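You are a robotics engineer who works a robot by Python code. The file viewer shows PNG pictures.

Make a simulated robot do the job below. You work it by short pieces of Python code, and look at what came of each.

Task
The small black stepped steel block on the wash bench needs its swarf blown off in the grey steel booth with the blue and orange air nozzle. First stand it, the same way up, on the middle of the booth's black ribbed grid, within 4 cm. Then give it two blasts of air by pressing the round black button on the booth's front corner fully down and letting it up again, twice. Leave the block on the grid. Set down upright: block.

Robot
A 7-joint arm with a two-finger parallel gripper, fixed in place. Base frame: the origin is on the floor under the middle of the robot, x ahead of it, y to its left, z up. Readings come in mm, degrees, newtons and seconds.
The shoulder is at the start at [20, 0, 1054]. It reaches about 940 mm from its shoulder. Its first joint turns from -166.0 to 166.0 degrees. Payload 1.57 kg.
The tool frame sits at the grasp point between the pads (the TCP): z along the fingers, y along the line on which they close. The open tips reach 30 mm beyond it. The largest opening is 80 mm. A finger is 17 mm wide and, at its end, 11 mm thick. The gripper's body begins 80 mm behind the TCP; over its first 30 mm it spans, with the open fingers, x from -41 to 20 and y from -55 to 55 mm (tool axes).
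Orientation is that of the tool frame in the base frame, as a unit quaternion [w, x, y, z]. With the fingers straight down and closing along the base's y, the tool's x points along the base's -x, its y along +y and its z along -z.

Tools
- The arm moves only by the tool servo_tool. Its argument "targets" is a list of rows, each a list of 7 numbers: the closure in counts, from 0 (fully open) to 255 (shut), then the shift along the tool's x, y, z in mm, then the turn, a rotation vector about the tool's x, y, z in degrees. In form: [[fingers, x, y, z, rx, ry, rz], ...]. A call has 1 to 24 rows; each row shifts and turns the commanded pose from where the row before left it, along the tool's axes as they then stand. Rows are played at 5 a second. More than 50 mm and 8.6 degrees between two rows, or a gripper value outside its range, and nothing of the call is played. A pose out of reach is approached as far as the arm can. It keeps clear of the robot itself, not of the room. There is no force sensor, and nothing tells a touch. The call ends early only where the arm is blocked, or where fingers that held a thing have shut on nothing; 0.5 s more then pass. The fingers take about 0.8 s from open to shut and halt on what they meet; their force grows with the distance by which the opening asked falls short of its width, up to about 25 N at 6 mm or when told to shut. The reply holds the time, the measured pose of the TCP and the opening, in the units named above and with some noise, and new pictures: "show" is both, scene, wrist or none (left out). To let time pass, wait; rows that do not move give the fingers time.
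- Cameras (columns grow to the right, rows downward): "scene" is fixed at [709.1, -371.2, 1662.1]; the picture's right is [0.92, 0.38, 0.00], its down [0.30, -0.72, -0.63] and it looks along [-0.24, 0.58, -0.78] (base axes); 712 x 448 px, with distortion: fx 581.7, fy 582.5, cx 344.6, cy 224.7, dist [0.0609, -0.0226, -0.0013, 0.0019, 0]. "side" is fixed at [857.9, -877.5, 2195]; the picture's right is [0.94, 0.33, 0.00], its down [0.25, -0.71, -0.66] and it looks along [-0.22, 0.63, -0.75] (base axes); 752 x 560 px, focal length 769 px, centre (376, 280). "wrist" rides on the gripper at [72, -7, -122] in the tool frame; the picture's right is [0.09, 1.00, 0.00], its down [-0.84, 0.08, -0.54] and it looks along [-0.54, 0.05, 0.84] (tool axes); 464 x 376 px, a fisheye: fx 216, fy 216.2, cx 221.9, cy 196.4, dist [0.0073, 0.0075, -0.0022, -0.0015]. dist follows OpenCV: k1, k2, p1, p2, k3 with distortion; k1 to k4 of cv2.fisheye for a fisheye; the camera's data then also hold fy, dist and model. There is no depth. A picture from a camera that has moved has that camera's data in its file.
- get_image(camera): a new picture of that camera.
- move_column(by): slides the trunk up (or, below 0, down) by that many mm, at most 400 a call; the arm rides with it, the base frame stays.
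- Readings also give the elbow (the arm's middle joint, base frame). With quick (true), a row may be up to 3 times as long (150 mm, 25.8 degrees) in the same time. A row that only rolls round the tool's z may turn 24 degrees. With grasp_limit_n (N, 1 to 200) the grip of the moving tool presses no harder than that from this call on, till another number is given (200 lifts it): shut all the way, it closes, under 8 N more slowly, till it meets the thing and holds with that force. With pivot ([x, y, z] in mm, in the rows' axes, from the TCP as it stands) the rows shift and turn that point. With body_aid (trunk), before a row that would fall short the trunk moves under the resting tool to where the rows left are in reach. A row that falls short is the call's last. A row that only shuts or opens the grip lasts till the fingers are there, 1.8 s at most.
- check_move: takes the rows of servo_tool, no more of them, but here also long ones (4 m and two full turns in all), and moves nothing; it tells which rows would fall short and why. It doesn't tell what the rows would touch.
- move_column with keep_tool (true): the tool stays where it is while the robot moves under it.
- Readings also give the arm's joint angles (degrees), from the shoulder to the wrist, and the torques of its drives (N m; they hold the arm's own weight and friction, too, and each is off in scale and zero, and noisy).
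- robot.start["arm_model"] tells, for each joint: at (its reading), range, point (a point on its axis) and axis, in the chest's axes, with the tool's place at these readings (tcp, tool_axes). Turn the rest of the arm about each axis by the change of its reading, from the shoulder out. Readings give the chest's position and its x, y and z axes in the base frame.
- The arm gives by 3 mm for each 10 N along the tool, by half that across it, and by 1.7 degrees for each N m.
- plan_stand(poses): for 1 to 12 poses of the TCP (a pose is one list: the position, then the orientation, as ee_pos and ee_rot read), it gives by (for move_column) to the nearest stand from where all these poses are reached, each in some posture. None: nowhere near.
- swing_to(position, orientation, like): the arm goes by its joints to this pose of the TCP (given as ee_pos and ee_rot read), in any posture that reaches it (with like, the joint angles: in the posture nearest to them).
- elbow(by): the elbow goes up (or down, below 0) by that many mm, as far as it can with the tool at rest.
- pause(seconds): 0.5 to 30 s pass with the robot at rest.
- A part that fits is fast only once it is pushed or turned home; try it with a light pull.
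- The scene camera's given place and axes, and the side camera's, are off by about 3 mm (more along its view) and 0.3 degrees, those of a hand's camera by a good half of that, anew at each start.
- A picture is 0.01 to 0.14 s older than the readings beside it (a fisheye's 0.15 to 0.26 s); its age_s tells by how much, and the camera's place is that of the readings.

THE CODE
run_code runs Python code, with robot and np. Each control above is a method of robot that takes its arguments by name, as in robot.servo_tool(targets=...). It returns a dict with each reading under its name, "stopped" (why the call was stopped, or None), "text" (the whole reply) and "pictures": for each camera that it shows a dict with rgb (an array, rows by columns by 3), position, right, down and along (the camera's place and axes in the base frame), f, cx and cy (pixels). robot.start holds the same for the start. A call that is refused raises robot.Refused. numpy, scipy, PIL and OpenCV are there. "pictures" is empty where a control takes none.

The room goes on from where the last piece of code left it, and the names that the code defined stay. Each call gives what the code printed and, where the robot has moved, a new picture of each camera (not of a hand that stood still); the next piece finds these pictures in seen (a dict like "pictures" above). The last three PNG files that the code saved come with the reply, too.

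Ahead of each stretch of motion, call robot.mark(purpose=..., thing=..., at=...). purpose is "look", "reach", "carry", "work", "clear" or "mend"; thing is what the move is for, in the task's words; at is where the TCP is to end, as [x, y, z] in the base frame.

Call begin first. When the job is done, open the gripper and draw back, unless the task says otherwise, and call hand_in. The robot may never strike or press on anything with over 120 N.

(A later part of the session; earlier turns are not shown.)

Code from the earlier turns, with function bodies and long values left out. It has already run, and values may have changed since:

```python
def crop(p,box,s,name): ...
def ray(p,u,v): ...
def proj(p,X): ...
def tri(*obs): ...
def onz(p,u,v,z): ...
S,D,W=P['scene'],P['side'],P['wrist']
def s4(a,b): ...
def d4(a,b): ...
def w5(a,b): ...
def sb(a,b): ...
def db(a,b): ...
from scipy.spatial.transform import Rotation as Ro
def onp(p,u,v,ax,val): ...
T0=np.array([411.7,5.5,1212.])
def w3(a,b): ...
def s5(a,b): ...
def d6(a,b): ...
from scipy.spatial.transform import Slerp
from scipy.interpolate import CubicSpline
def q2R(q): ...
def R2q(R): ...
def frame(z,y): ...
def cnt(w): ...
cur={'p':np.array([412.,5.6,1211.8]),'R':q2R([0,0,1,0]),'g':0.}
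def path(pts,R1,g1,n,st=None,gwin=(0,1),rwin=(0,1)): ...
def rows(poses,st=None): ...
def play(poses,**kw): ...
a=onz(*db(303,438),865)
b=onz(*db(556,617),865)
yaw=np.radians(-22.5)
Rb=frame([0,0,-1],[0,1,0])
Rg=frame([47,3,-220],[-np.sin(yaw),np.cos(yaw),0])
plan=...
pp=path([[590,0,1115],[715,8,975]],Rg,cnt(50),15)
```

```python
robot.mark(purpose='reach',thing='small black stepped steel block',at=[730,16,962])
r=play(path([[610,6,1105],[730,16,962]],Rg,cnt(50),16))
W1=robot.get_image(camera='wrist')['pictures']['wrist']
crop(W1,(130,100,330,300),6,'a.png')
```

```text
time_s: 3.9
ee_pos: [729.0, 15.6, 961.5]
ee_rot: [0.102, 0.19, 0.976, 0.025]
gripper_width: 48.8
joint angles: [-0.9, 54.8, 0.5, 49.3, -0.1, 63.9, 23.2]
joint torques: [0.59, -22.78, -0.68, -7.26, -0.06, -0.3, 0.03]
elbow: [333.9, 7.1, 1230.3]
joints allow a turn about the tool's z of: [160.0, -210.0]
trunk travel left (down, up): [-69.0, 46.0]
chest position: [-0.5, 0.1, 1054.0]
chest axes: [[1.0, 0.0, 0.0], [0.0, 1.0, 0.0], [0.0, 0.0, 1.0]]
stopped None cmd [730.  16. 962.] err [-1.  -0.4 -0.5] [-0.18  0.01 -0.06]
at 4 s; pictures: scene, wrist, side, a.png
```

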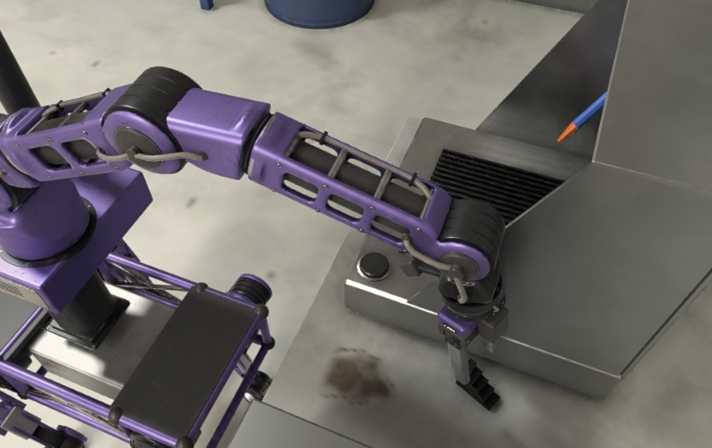

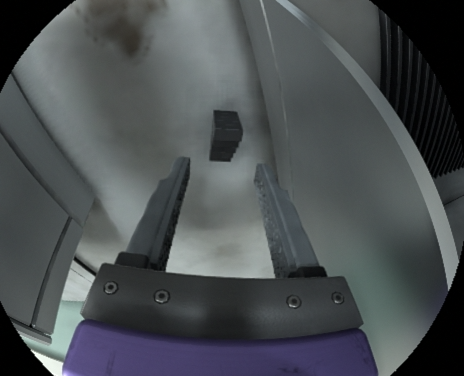

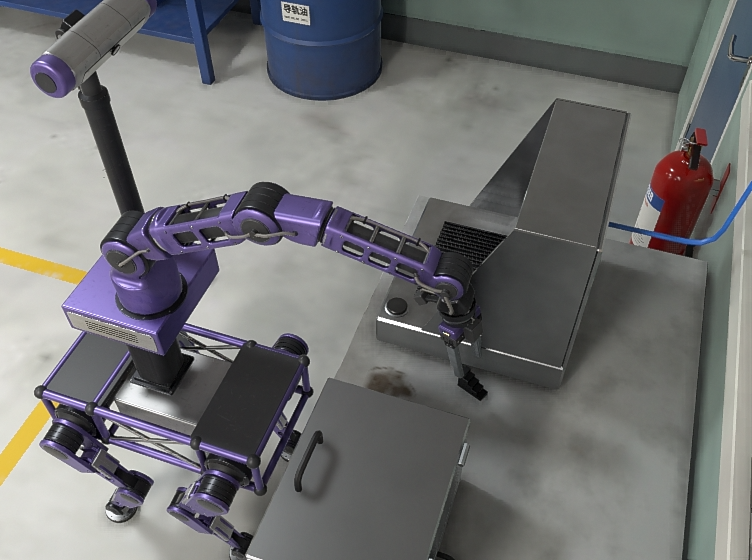

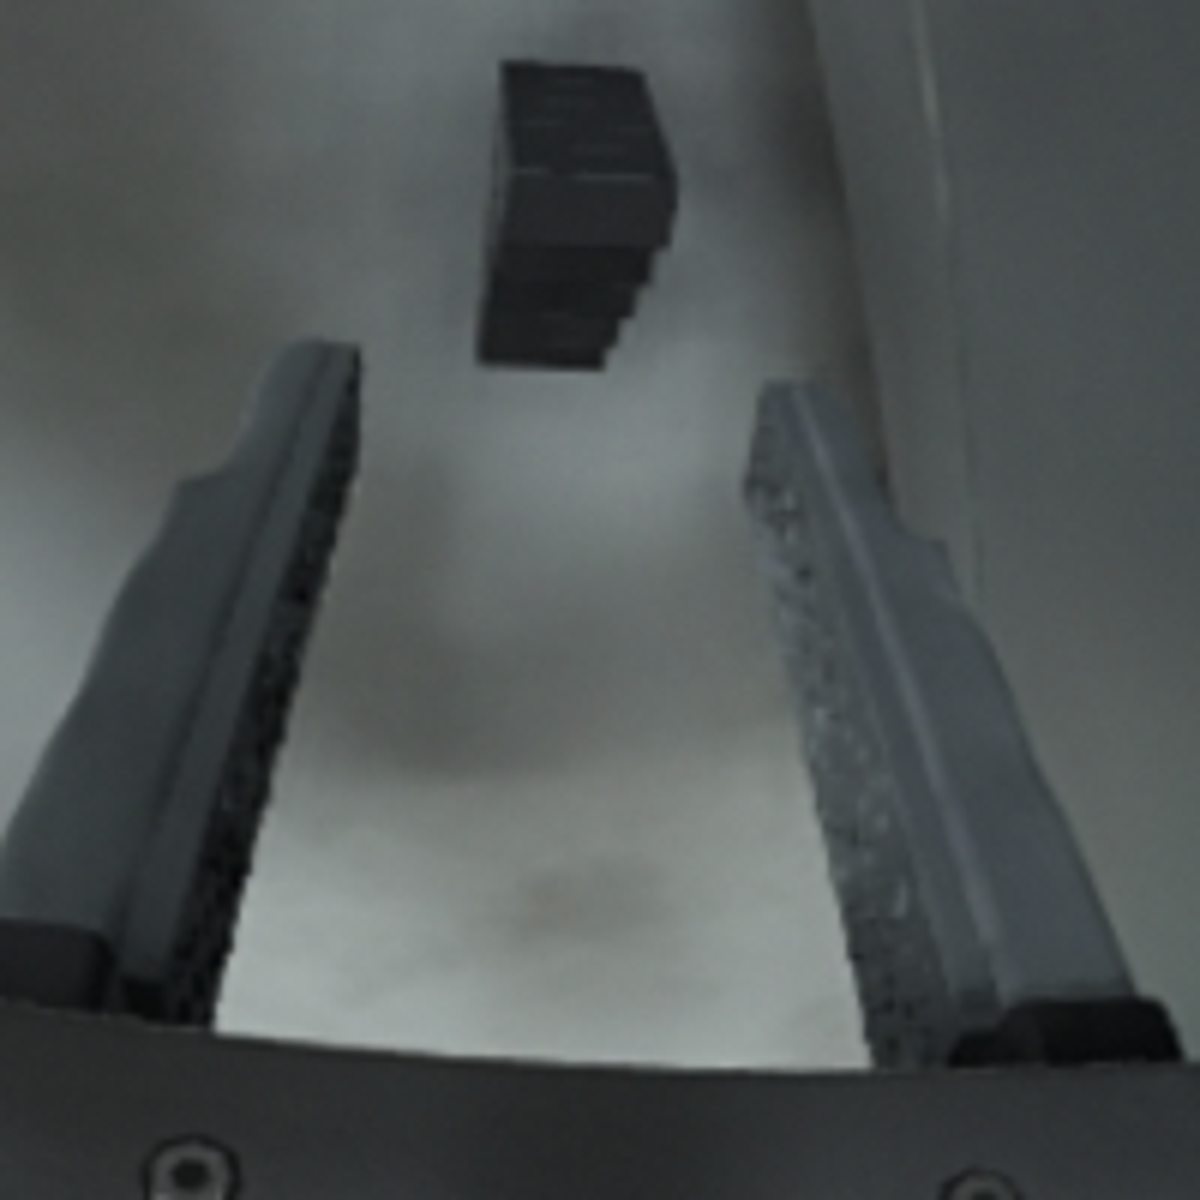

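```python
from scipy.optimize import least_squares
def w6(a,b):return (W1,130+a/6-.5,100+b/6-.5)
obs=[((0,-.5,0),w6(500,61)),((0,.5,0),w6(641,69)),((0,-.5,1),w6(513,170)),((0,.5,1),w6(679,178)),((.2,.5,1),w6(669,249)),((1,-.5,.2),w6(477,364)),((1,.5,.2),w6(604,370)),((.4,.5,.8),w6(649,285)),((.6,.5,.6),w6(632,317)),
((0,-.5,0),sb(257,425)),((1,-.5,0),sb(596,714)),((1,.5,.2),sb(703,572)),((0,-.5,1),sb(303,297)),((0,.5,1),sb(410,183)),((.2,.5,1),sb(470,235)),((0,-.5,0),w5(230,385)),((1,-.5,0),w5(188,460))]
def bp(x,c):
    cx,cy,z,ya,L,Wd,H=x[:7];u=np.array([np.cos(ya),np.sin(ya),0]);v=np.array([-np.sin(ya),np.cos(ya),0])
    return np.array([cx,cy,z])+u*L*c[0]+v*Wd*c[1]+np.array([0,0,H*c[2]])
def res(x):
    o=[]
    for c,(p,u,v) in obs:
        e=proj(p,bp(x,c))[0]-[u,v]
        if p is S:e=e+x[7:9]
        o+=list(e/.4)
    return o+list(x[7:9]/3)
f=least_squares(res,[728,31,850,-.39,60,25,40,0,0]);B=f.x;print(B.round(2),np.degrees(B[3]),np.round(f.fun,1))
print('COM',bp(B,(.367,0,.367)))
print('finger tips',proj(W1,np.array(r['ee_pos'])+q2R(r['ee_rot'])@[8.5,-24.6,30]),proj(W1,np.array(r['ee_pos'])+q2R(r['ee_rot'])@[8.5,24.6,30]),w6(360,345)[1:],w6(765,381)[1:])
print('base foot',onz(*w6(810,10),B[2]),onz(*w6(870,340),B[2]),'base top',onz(*w6(920,20),B[2]+78),onz(*w6(975,540),B[2]+78))
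crop(W1,(230,0,464,376),4,'a.png')
crop(seen['scene'],(390,180,540,420),5,'b.png')
```

```text
[ 7.2189e+02  2.8480e+01  8.5275e+02 -3.9000e-01  5.9260e+01  2.4510e+01
  4.4150e+01  4.1000e+00  1.1300e+00] -22.178508039819846 [ 0.6 -0.6  0.   0.3 -0.2 -0.7  0.   0.7 -0.8 -0.1  0.6  0.7  0.2  0.5
 -0.3  0.1 -0.1  0.1 -0.2  1.  -0.8 -0.3  1.  -1.  -0.7  0.  -0.8 -0.3
  1.3  0.5  1.4  0.6  0.1 -2.4  1.4  0.4]
COM [742.03357648  20.27040701 868.95485384]
finger tips [[191.22620213 155.06202787]] [[254.92684025 160.5765412 ]] (189.5, 157.0) (257.0, 163.0)
base foot [723.5  71.3 852.8] [797.2  71.2 852.8] base top [696.   70.4 930.8] [780.5  69.8 930.8]
at 4 s; pictures: a.png, b.png
```

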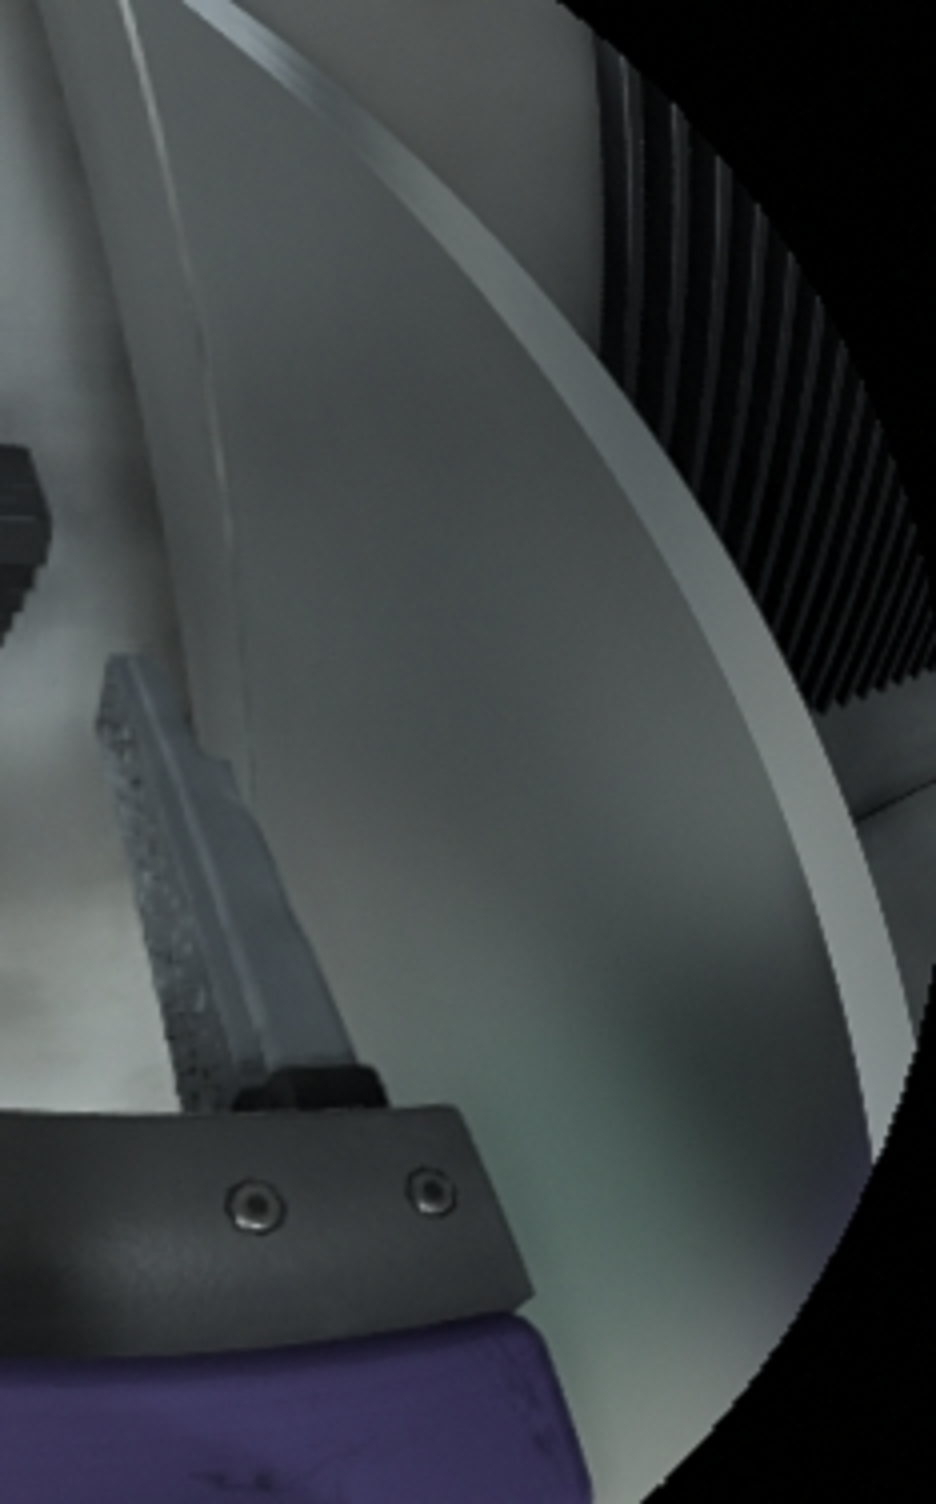

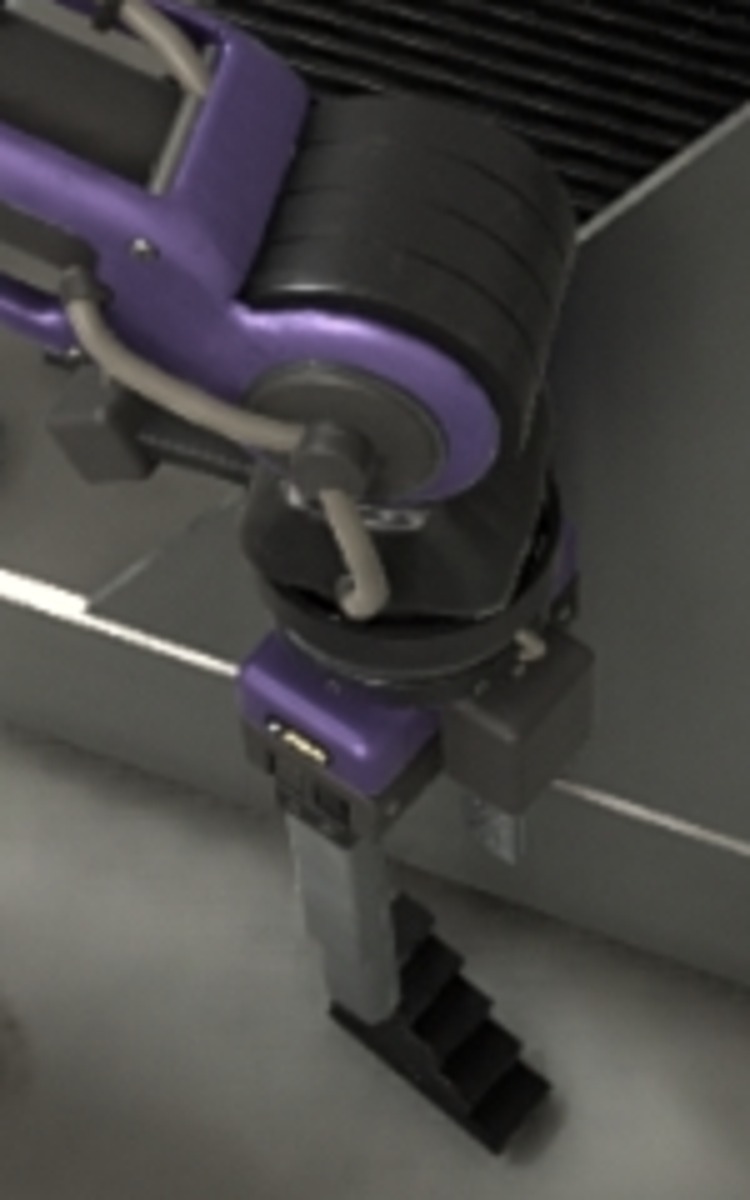

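```python
G=np.array([738.5,19.7,891.])
robot.mark(purpose='reach',thing='small black stepped steel block',at=G.tolist())
pp=path([G],Rg,cnt(50),6)+[(G,Rg,255)]
r=play(pp)
rG=r
W2=robot.get_image(camera='wrist')['pictures']['wrist']
crop(W2,(130,100,330,300),6,'a.png')
```

```text
time_s: 6.2
ee_pos: [737.4, 18.7, 891.4]
ee_rot: [0.102, 0.189, 0.976, 0.024]
gripper_width: 24.8
joint angles: [-1.3, 60.4, 0.4, 50.0, -0.1, 57.5, 23.4]
joint torques: [0.02, -21.97, -0.75, -7.17, 0.0, 0.0, 0.12]
elbow: [350.4, 8.4, 1198.6]
joints allow a turn about the tool's z of: [160.0, -210.0]
trunk travel left (down, up): [-69.0, 46.0]
chest position: [-0.5, 0.1, 1054.0]
chest axes: [[1.0, 0.0, 0.0], [0.0, 1.0, 0.0], [0.0, 0.0, 1.0]]
stopped None cmd [738.5  19.7 891. ] err [-1.1 -1.   0.4] [-0.3   0.03  0.04]
at 6 s; pictures: scene, wrist, side, a.png
```

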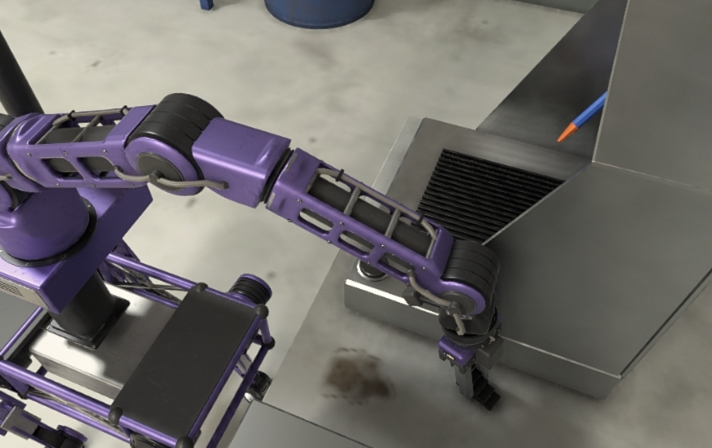

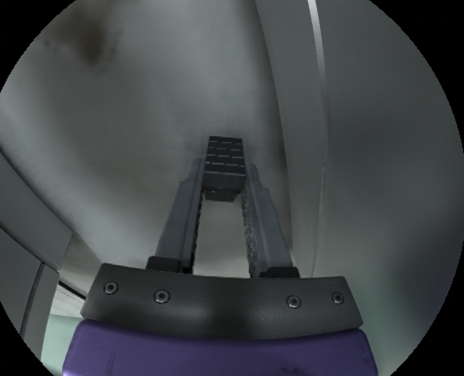

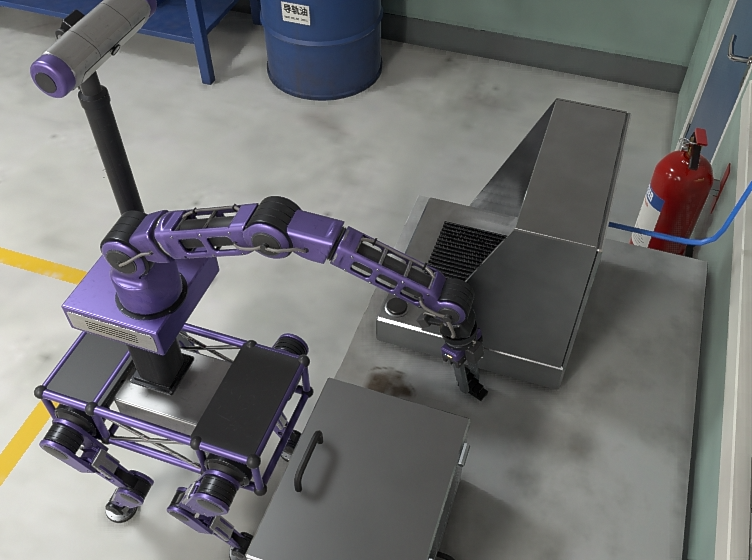

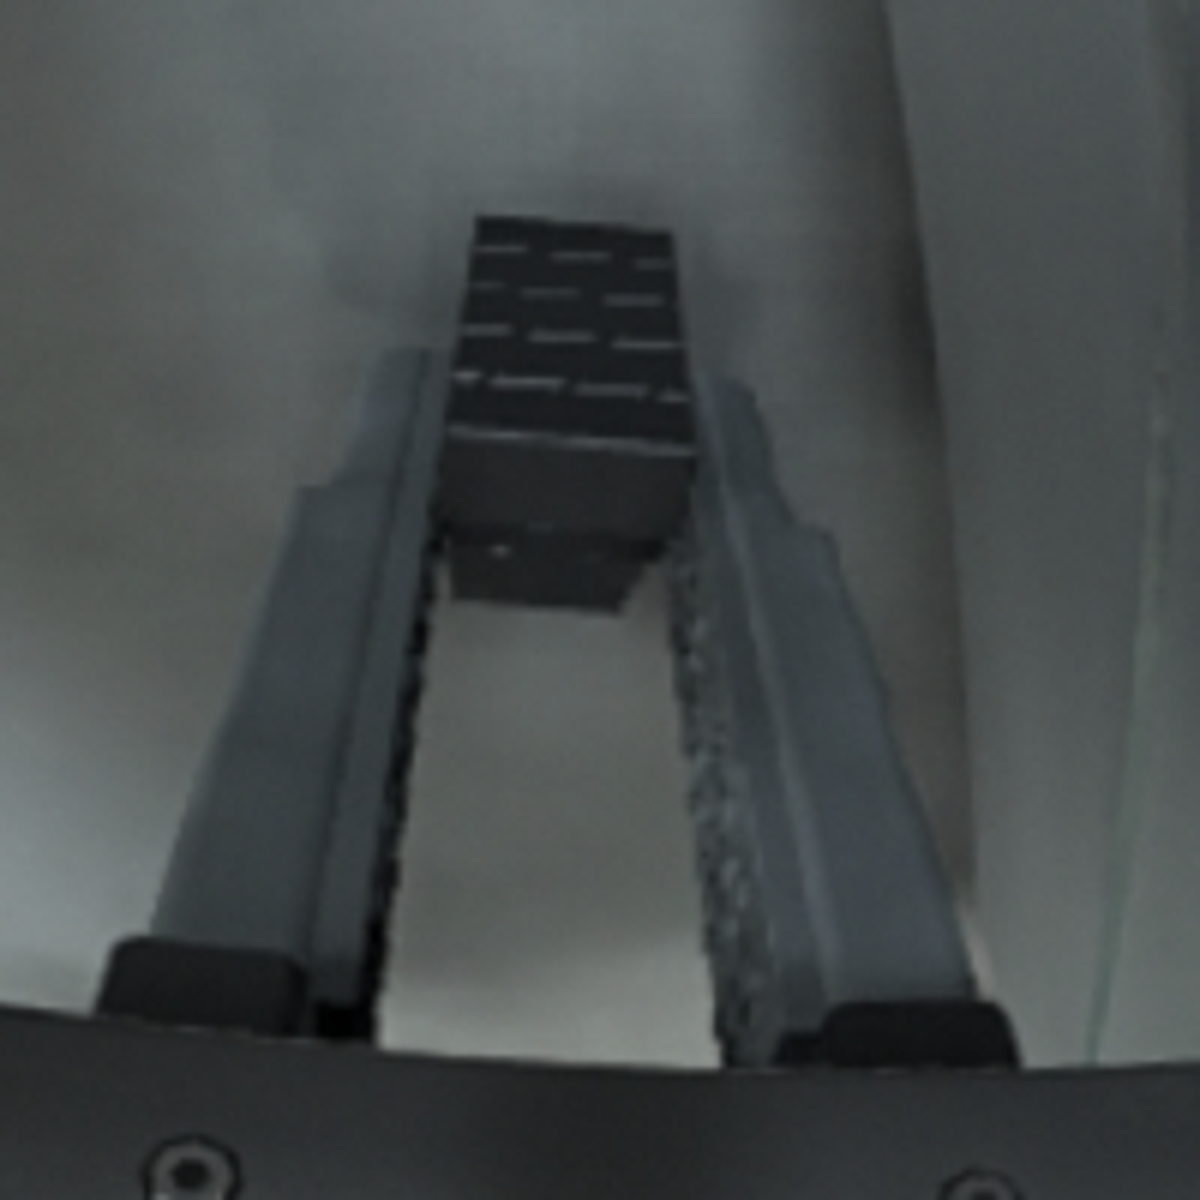

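```python
L,Wd,H=B[4:7]
def fitblock(p,pts,x0):
    C=np.array([[c[0]*L,c[1]*Wd,c[2]*H] for c,_ in pts]);U=np.array([[130+a/6-.5,100+b/6-.5] for _,(a,b) in pts])
    f=least_squares(lambda x:(proj(p,Ro.from_euler('ZYX',x[3:],degrees=True).apply(C)+x[:3])-U).ravel(),x0)
    print(f.x.round(2),f.fun.round(1));return f.x
pts2=[((0,-.5,0),(476,215)),((0,.5,0),(672,231)),((0,-.5,1),(446,428)),((0,.5,1),(696,452)),((.2,.5,1),(684,540)),((.2,-.5,1),(434,517)),((1,-.5,.2),(453,599)),((1,.5,.2),(622,613))]
X2=fitblock(W2,pts2,[722,28,853,-22,0,0])
Rm=q2R(rG['ee_rot']);Rtb=Rm.T@Ro.from_euler('ZYX',X2[3:],degrees=True).as_matrix();ptb=Rm.T@(X2[:3]-rG['ee_pos'])
print(Rtb.round(3),ptb.round(1))
# scene camera corrected by the pixel offset found in the block fit
def sc(o):return (o[0],o[1]-B[7],o[2]-B[8])
print('button',tri(sc((S,335+39.5-.5,235+28.7-.5)),w5(473,222)))
print('grid FL',tri(sc(s4(455,234)),w5(968,316)))
print('base top FR',tri(sc(s4(63,764)),w5(394,134)),'FL',tri(sc(s4(378,110)),w5(1098,232)))
print('base bot FR',tri(sc(s4(60,868)),w5(380,70)))
print('grid',onz(*sc(s4(277,645)),933),onz(*w5(445,626),933),onz(W1,230+598/4,100/4,933),onz(W1,230+822/4,708/4,933))
```

```text
[ 7.2111e+02  2.7860e+01  8.5424e+02 -2.1070e+01  5.5000e-01  5.3300e+00] [ 0.1 -0.4  0.3 -0.2 -0.4  0.1  0.1 -0.4 -1.  -0.1  1.1  0.6  0.1  0.3
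 -0.4  0.1]
[[-0.98   0.004 -0.201]
 [ 0.006  1.    -0.007]
 [ 0.201 -0.008 -0.98 ]] [25.3 -0.6 33. ]
button (array([552. , 108.7, 942. ]), [np.float64(1.6), np.float64(1.6)])
grid FL (array([577.2, 389.1, 940. ]), [np.float64(1.4), np.float64(1.4)])
base top FR (array([520.6,  70.9, 930. ]), [np.float64(1.5), np.float64(1.5)]) FL (array([519.6, 458.9, 937.1]), [np.float64(1.0), np.float64(1.0)])
base bot FR (array([520. ,  71.1, 856.2]), [np.float64(0.0), np.float64(0.0)])
grid [577.6 153.  933. ] [822.5 151.3 933. ] [647.  152.1 933. ] [828.7 286.4 933. ]
at 6 s; pictures: none, as the robot has not moved
```

```python
Rblk=Ro.from_euler('z',21,degrees=True).as_matrix()
Rp=Rblk@Rtb.T
def place_tcp(c,z):return np.array([c[0],c[1],z])-Rblk@[L/2,0,0]-Rp@ptb
PT=place_tcp((700,274),935);print(PT,Rp.round(3))
A=PT+[-5,-3,35]
pp=path([[729,17,935],[665,12,1003],[598,78,1040],[630,198,1036],A],Rp,255,24,rwin=(.2,.9))
def boxpts(x,y,z,n=5):return np.array([[a,b,c] for a in np.linspace(*x,n) for b in np.linspace(*y,n) for c in np.linspace(*z,n)])
hand=np.vstack([boxpts((-18,18),(-41,41),(-125,-80)),boxpts((-41,-18),(-8,25),(-112,-77)),boxpts((60,95),(-22,8),(-150,-120)),boxpts((-9,9),(-29,29),(-80,30))]+[[[40*np.cos(a),40*np.sin(a),z] for a in np.linspace(0,6.28,16)] for z in (-140,-180,-225,-260)])
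blk=boxpts((0,L),(-Wd/2,Wd/2),(0,H))@Rtb.T+ptb
nrm=np.array([-345,150.]);nrm/=np.linalg.norm(nrm)
def dwall(X):
    e=np.maximum((X[:,[0,2]]-[618,930])@nrm,0);dy=np.maximum(np.maximum(71-X[:,1],X[:,1]-77),0)
    d1=np.hypot(e,dy)
    d2=np.linalg.norm(np.maximum(np.maximum([520,71,850]-X,X-[920,475,943]),0),axis=1)
    return np.minimum(d1,d2).min()
for p,R,g in pp:print(p.round(0),round(dwall(hand@R.T+p),1),round(dwall(blk@R.T+p),1))
print(robot.check_move(targets=rows(pp))['text'], np.linalg.norm(np.array(rows(pp))[:,1:4],axis=1).max())
```

```text
[688.9823676  270.61957042 972.42376947] [[-0.916 -0.353  0.19 ]
 [-0.347  0.936  0.064]
 [-0.201 -0.007 -0.98 ]]
[738.  19. 898.] 7.8 30.8
[736.  19. 908.] 8.2 31.2
[734.  18. 920.] 8.9 31.9
[729.  17. 934.] 10.2 33.2
[722.  15. 949.] 12.6 35.5
[710.  12. 965.] 15.5 38.5
[695.   9. 981.] 18.0 41.2
[676.  10. 996.] 25.6 41.8
[ 655.   15. 1009.] 24.6 37.3
[ 634.   28. 1021.] 13.8 29.9
[ 616.   45. 1030.] 15.1 15.0
[ 602.   68. 1038.] 33.1 5.0
[ 595.   92. 1042.] 40.7 13.3
[ 596.  118. 1044.] 41.3 34.6
[ 603.  144. 1044.] 51.1 60.4
[ 613.  168. 1042.] 67.1 61.0
[ 625.  189. 1038.] 63.6 57.4
[ 636.  208. 1033.] 58.9 52.6
[ 648.  223. 1028.] 53.6 47.4
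[ 658.  236. 1023.] 48.1 42.1
[ 666.  247. 1018.] 43.2 37.2
[ 674.  256. 1013.] 38.9 32.9
[ 680.  263. 1010.] 35.5 29.5
[ 684.  268. 1007.] 33.0 27.0
every row is in reach 27.63657041255014
at 6 s; pictures: scene, wrist, side
```

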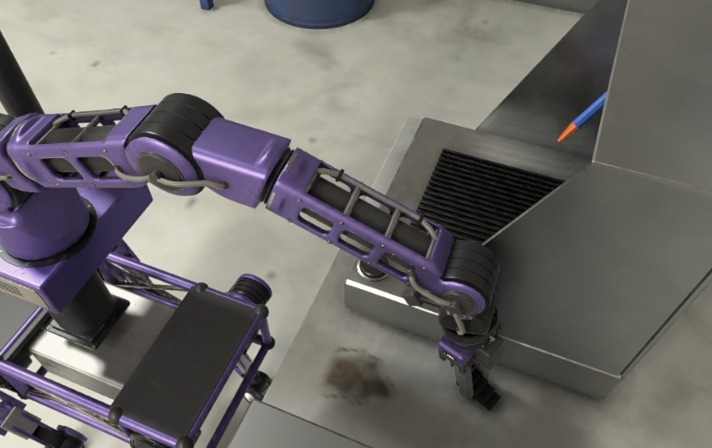

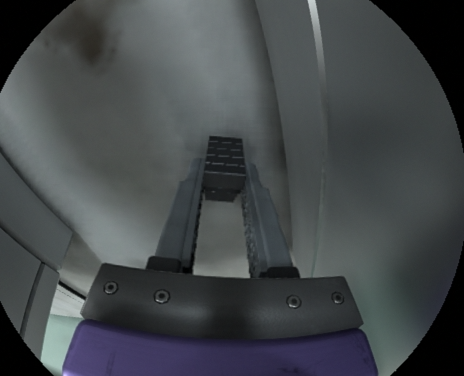

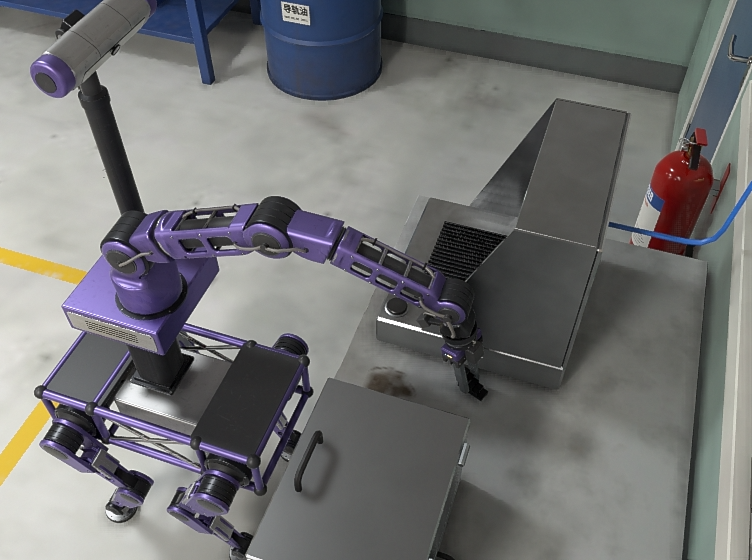

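```python
pp=path([[728,15,935],[648,5,1010],[570,78,1048],[615,200,1042],A],Rp,255,24,rwin=(.2,.9))
cl=np.array([[dwall(hand@R.T+p),dwall(blk@R.T+p)] for p,R,g in pp]);print(cl.T.round(0))
assert cl[7:].min()>25 and cl.min()>7
robot.mark(purpose='carry',thing='small black stepped steel block',at=A.round(1).tolist())
r=play(pp);rA=r
W3=robot.get_image(camera='wrist')['pictures']['wrist']
crop(W3,(130,100,330,300),6,'a.png');crop(W3,(0,0,464,376),3,'b.png')
```

```text
[[ 8.  9. 11. 13. 16. 20. 26. 37. 33. 27. 39. 59. 68. 67. 69. 74. 70. 64.
  58. 51. 45. 40. 36. 33.]
 [31. 32. 33. 36. 39. 43. 47. 49. 47. 42. 27. 31. 40. 49. 67. 68. 64. 58.
  52. 45. 39. 34. 30. 27.]]
time_s: 11.5
ee_pos: [683.9, 267.3, 1006.7]
ee_rot: [0.099, -0.179, 0.979, 0.015]
gripper_width: 24.8
joint angles: [-18.6, 56.3, 10.3, 39.5, -9.9, 73.3, 4.7]
joint torques: [0.8, -25.01, 0.2, -8.3, -0.09, -0.44, 0.1]
elbow: [321.0, 108.4, 1224.9]
joints allow a turn about the tool's z of: [180.0, -190.0]
trunk travel left (down, up): [-69.0, 46.0]
chest position: [-0.4, 0.1, 1054.0]
chest axes: [[1.0, 0.0, -0.0001], [0.0, 1.0, -0.0001], [0.0001, 0.0001, 1.0]]
stopped None cmd [ 684.   267.6 1007.4] err [-0.1 -0.3 -0.7] [0.04 0.12 0.01]
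at 11 s; pictures: scene, wrist, side, a.png, b.png
```

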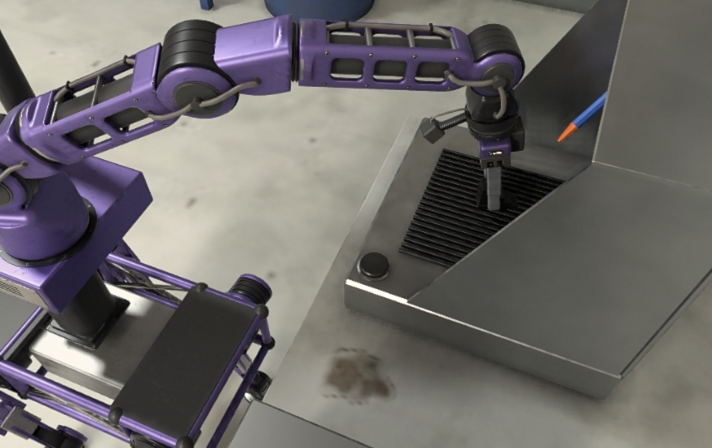

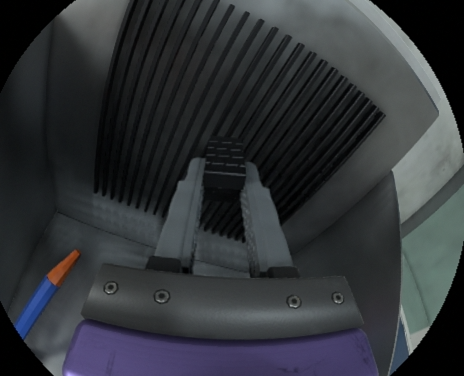

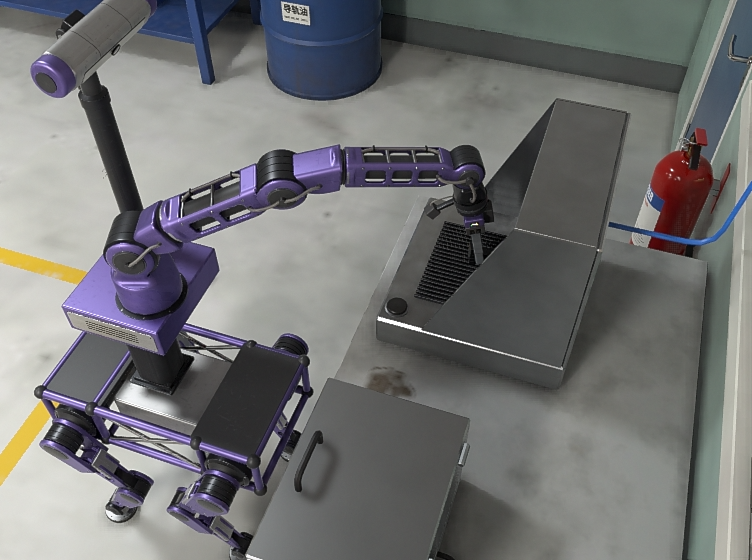

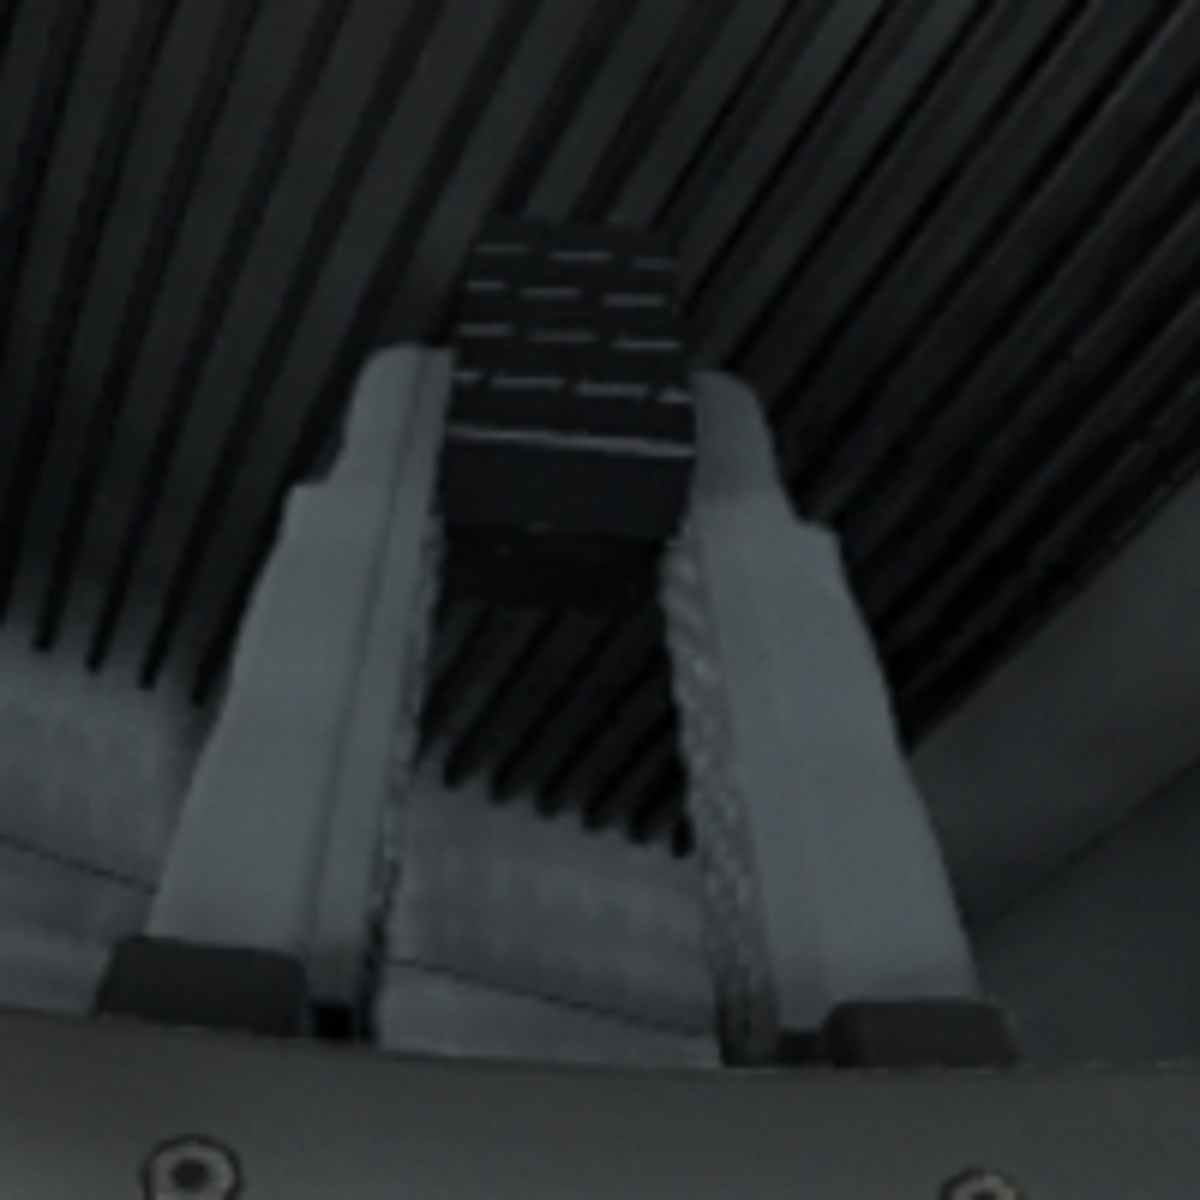

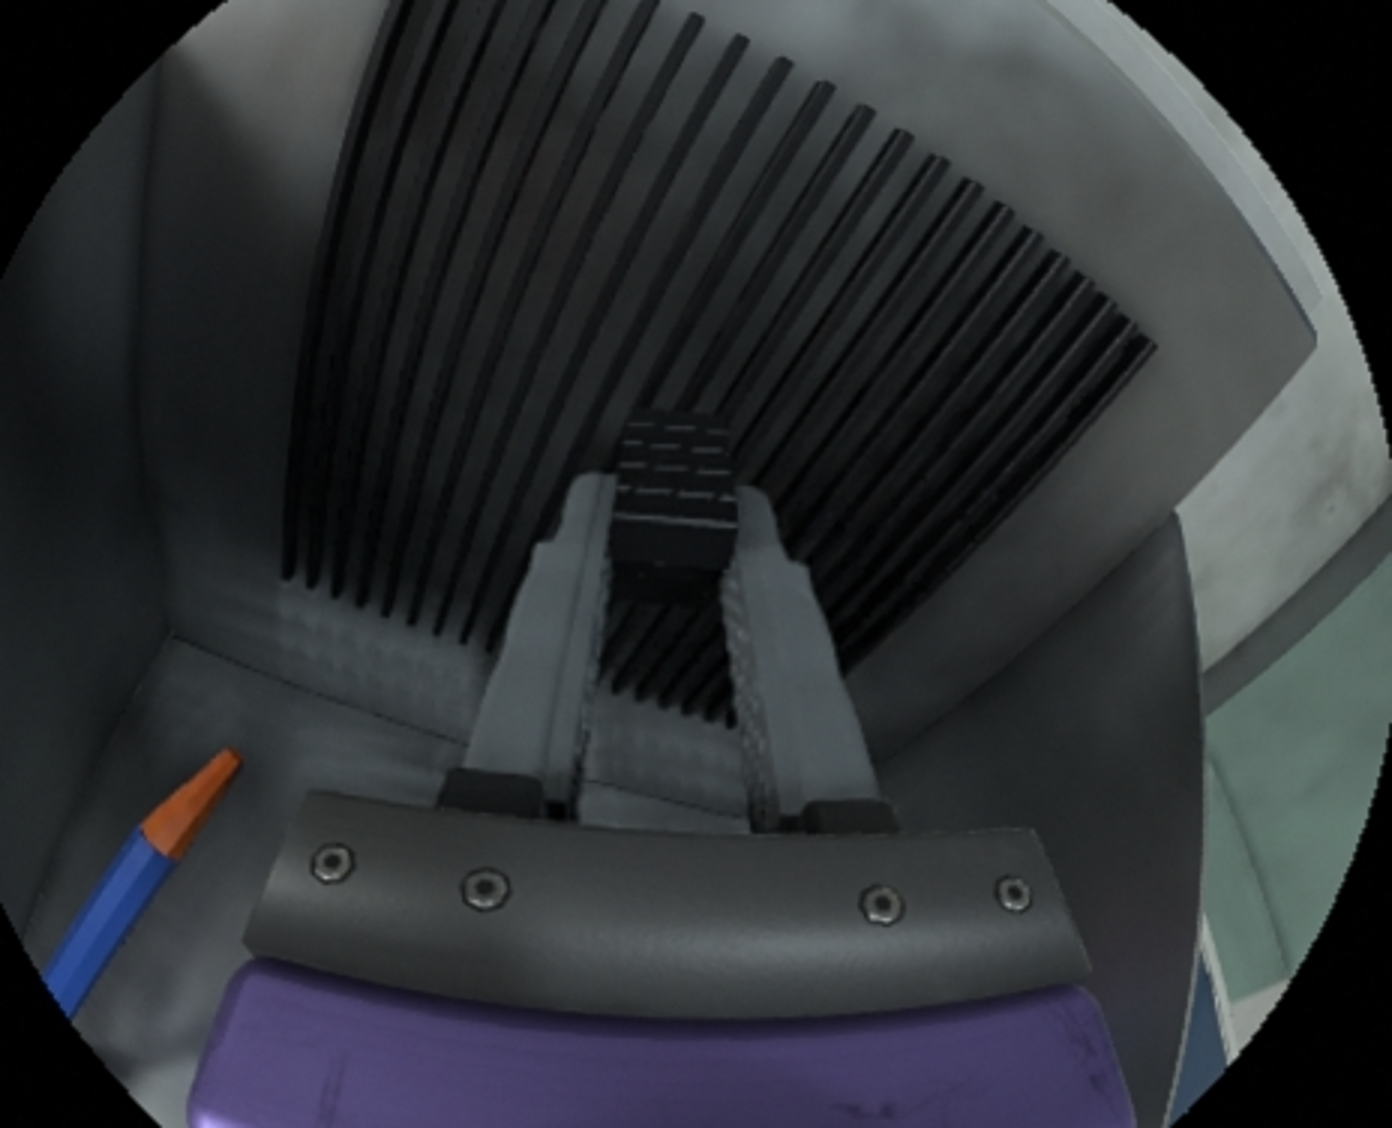

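```python
def x3(a,b):return (W3,a/3-.5,b/3-.5)
print('FL',tri(x3(1157,345),w5(968,316)),tri(x3(1157,345),sc(s4(455,234))))
print('BR',tri(x3(284,580),w5(445,626)))
print('base FL',tri(x3(1316,343),w5(1098,232)),tri(x3(1316,343),sc(s4(378,110))))
print('wall L foot',tri(x3(1173,512),w5(1033,382)),tri(x3(1173,512),sc(s4(585,160))))
print('nozzle',tri(x3(234,755),sc(s4(914,205))))
for z in (930,935,940):print(z,onz(*x3(1157,345),z),onz(*x3(284,580),z),onz(*x3(698,14),z),onz(*x3(733,727),z),onz(*x3(392,5),z),onz(*x3(850,668),z))
```

```text
FL (array([578.1, 390.5, 937.8]), [np.float64(0.9), np.float64(0.9)]) (array([579.8, 375.9, 954.6]), [np.float64(0.1), np.float64(0.1)])
BR (array([819.9, 150.3, 936.6]), [np.float64(1.1), np.float64(1.1)])
base FL (array([522.3, 465.3, 930.9]), [np.float64(0.6), np.float64(0.6)]) (array([512.4, 495. , 908. ]), [np.float64(1.1), np.float64(1.1)])
wall L foot (array([619.5, 467.1, 933.5]), [np.float64(1.0), np.float64(1.0)]) (array([618.2, 458.6, 939.7]), [np.float64(0.9), np.float64(0.9)])
nozzle (array([ 724.6,  225.4, 1102. ]), [np.float64(48.4), np.float64(48.4)])
930 [577.2 398.9 930. ] [830.2 147.  930. ] [577.2 222.6 930. ] [828.9 372.8 930. ] [601.4 147.2 930. ] [764.1 397.  930. ]
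935 [577.7 394.3 935. ] [823.8 149.3 935. ] [577.8 222.7 935. ] [822.5 368.8 935. ] [601.2 149.5 935. ] [759.5 392.4 935. ]
940 [578.3 389.6 940. ] [817.4 151.5 940. ] [578.3 222.9 940. ] [816.1 364.9 940. ] [601.1 151.7 940. ] [754.9 387.8 940. ]
at 11 s; pictures: none, as the robot has not moved
```

```python
o1,d1=ray(*x3(234,755));o2,d2=ray(*sc(s4(914,205)))
o2=o2*[1,-1,1]+[0,542,0];d2=d2*[1,-1,1]
t=np.linalg.lstsq(np.stack([d1,-d2],1),o2-o1,rcond=None)[0];n1=o1+t[0]*d1;print(n1,o2+t[1]*d2)
PT=place_tcp((699,271),937);print(PT)
for n in (n1,n1*[1,-1,1]+[0,542,0]):print(np.linalg.norm(hand@Rp.T+PT-n,axis=1).min())
```

```text
[ 752.5280246   184.0986907  1048.05605025] [ 752.42238072  184.61249129 1047.43957094]
[687.9823676  267.61957042 974.42376947]
67.82842530650738
77.21133680523701
at 11 s; pictures: none, as the robot has not moved
```

```python
PD=PT+[0,0,-1.5]
robot.mark(purpose='carry',thing='small black stepped steel block',at=PD.round(1).tolist())
p0=cur['p'].copy()
r=play([(p0+(PD-p0)*e,Rp,255) for e in (.25,.55,.78,.92,1)])
W4=robot.get_image(camera='wrist')['pictures']['wrist']
def bright(p,g=.55):return (255*(p['rgb']/255.)**g).astype(np.uint8)
crop(bright(W4),(130,100,330,300),6,'a.png')
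```

```text
time_s: 12.7
ee_pos: [686.3, 267.2, 979.5]
ee_rot: [0.1, -0.179, 0.979, 0.017]
gripper_width: 24.8
joint angles: [-18.3, 57.6, 10.2, 41.6, -9.8, 69.8, 4.7]
joint torques: [0.9, -17.55, -0.15, -4.63, -0.12, -0.17, 0.04]
elbow: [325.0, 107.2, 1214.9]
joints allow a turn about the tool's z of: [180.0, -190.0]
trunk travel left (down, up): [-69.0, 46.0]
chest position: [-0.9, -0.1, 1054.2]
chest axes: [[1.0, 0.0, 0.0005], [0.0, 1.0, 0.0002], [-0.0005, -0.0002, 1.0]]
stopped None cmd [688.  267.6 972.9] err [-1.7 -0.4  6.6] [0.28 0.05 0.04]
at 13 s; pictures: scene, wrist, side, a.png
```

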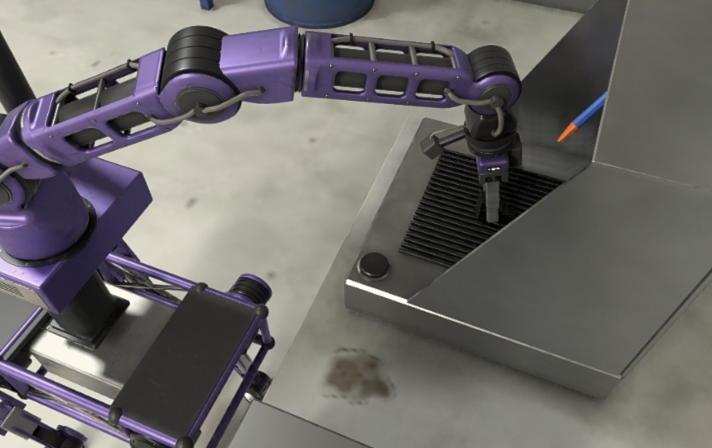

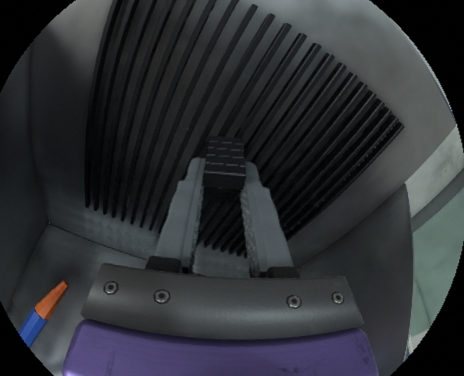

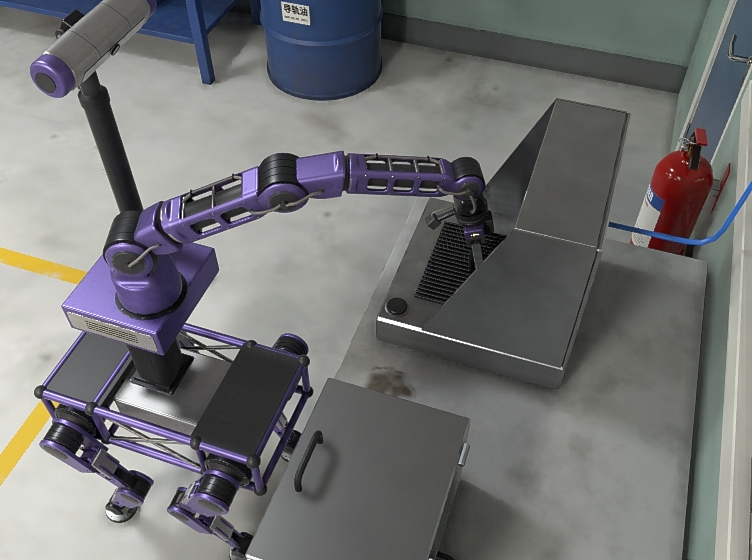

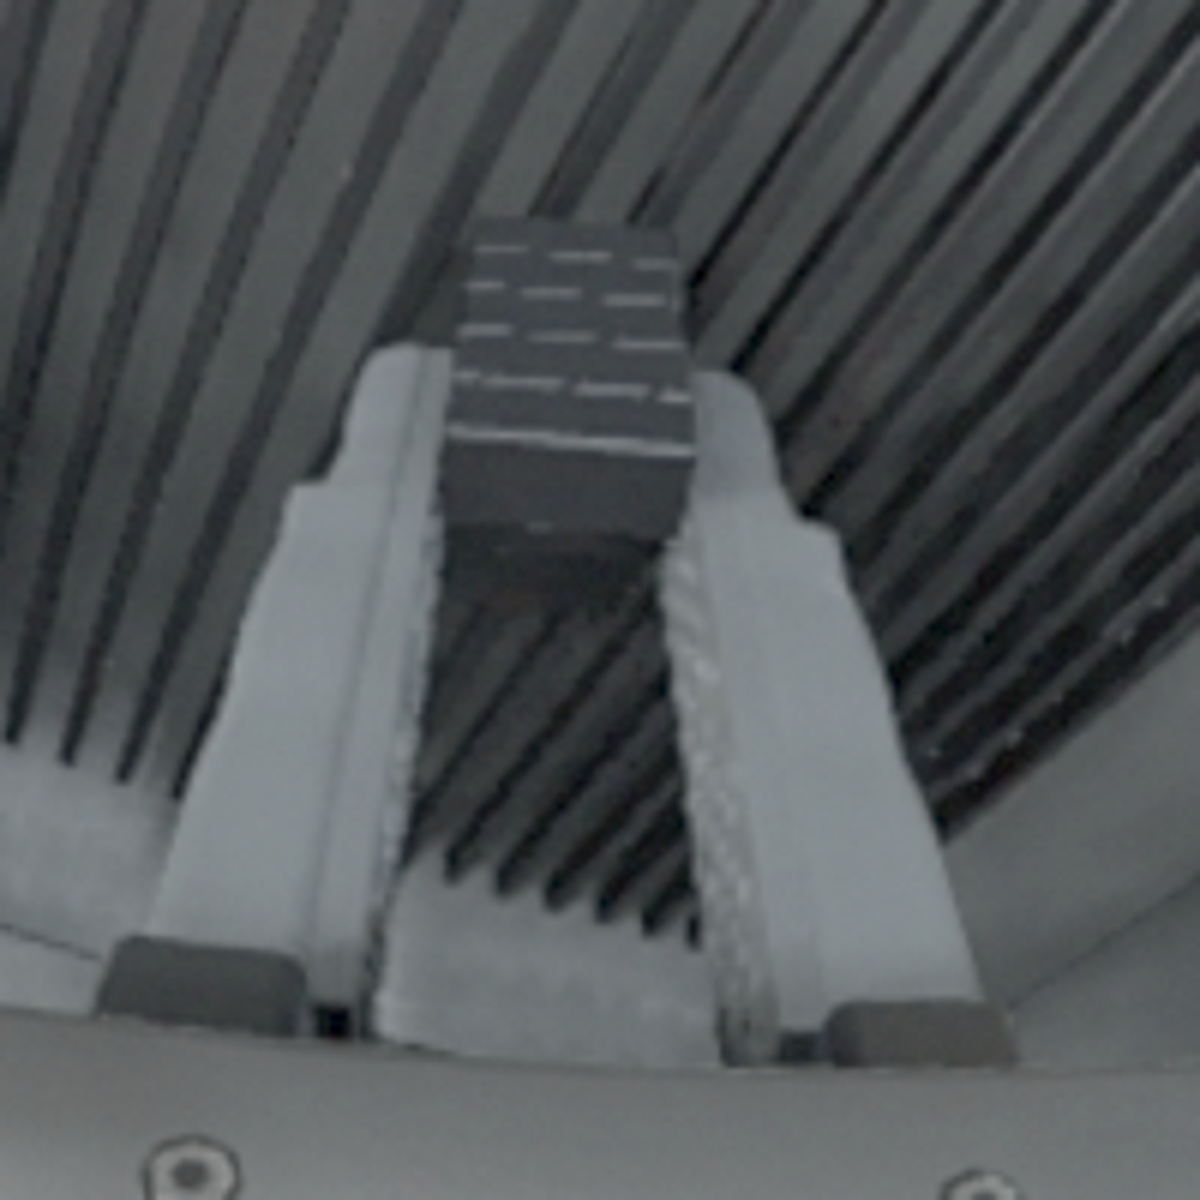

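```python
P1=PD+[-1.2,-.3,6.0];U=P1+[-11,-4,55]
robot.mark(purpose='clear',thing='small black stepped steel block',at=U.round(1).tolist())
g=cnt(46)
r=play([(P1,Rp,255),(P1,Rp,g)]+[(P1+(U-P1)*e,Rp,g) for e in (.2,.55,1)],show='wrist')
W5=r['pictures']['wrist']
Rb=frame([0,0,-1],[-np.sin(np.radians(15)),np.cos(np.radians(15)),0])
HB=np.array([552,109,1003.])
robot.mark(purpose='reach',thing='round black button',at=HB.tolist())
r=play(path([[625,200,1050],HB],Rb,255,11,gwin=(.15,.9)))
W6=robot.get_image(camera='wrist')['pictures']['wrist']
crop(bright(W5),(130,50,330,250),5,'a.png');crop(bright(W6,.8),(130,80,330,280),6,'b.png');crop(bright(W6,.7),(0,0,464,376),3,'c.png')
```

```text
time_s: 14.4
ee_pos: [675.6, 262.2, 1033.1]
ee_rot: [0.1, -0.179, 0.979, 0.017]
gripper_width: 45.8
joint angles: [-18.2, 53.0, 10.3, 41.3, -9.3, 74.7, 4.5]
joint torques: [0.43, -22.0, 0.01, -7.84, -0.07, -0.09, 0.07]
elbow: [310.4, 102.8, 1243.3]
joints allow a turn about the tool's z of: [180.0, -190.0]
trunk travel left (down, up): [-69.0, 46.0]
chest position: [-0.5, 0.1, 1053.9]
chest axes: [[1.0, 0.0, 0.0], [0.0, 1.0, 0.0], [0.0, 0.0, 1.0]]
stopped None cmd [ 675.8  263.3 1033.9] err [-0.2 -1.1 -0.8] [0.28 0.05 0.04]
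time_s: 17.0
ee_pos: [553.4, 108.7, 1002.8]
ee_rot: [0.001, -0.131, 0.991, -0.001]
gripper_width: 0.1
joint angles: [-5.2, 30.3, 9.1, 85.7, -5.2, 64.3, 0.3]
joint torques: [0.55, -17.18, -0.14, -6.95, -0.12, 0.11, 0.06]
elbow: [231.1, 23.1, 1346.9]
joints allow a turn about the tool's z of: [210.0, -210.0]
trunk travel left (down, up): [-69.0, 46.0]
chest position: [-0.5, 0.1, 1054.0]
chest axes: [[1.0, 0.0, 0.0], [0.0, 1.0, -0.0001], [0.0, 0.0001, 1.0]]
stopped None cmd [ 552.  109. 1003.] err [ 1.4 -0.3 -0.2] [-0.1  -0.13  0.06]
at 17 s; pictures: scene, wrist, side, a.png, b.png, c.png
```

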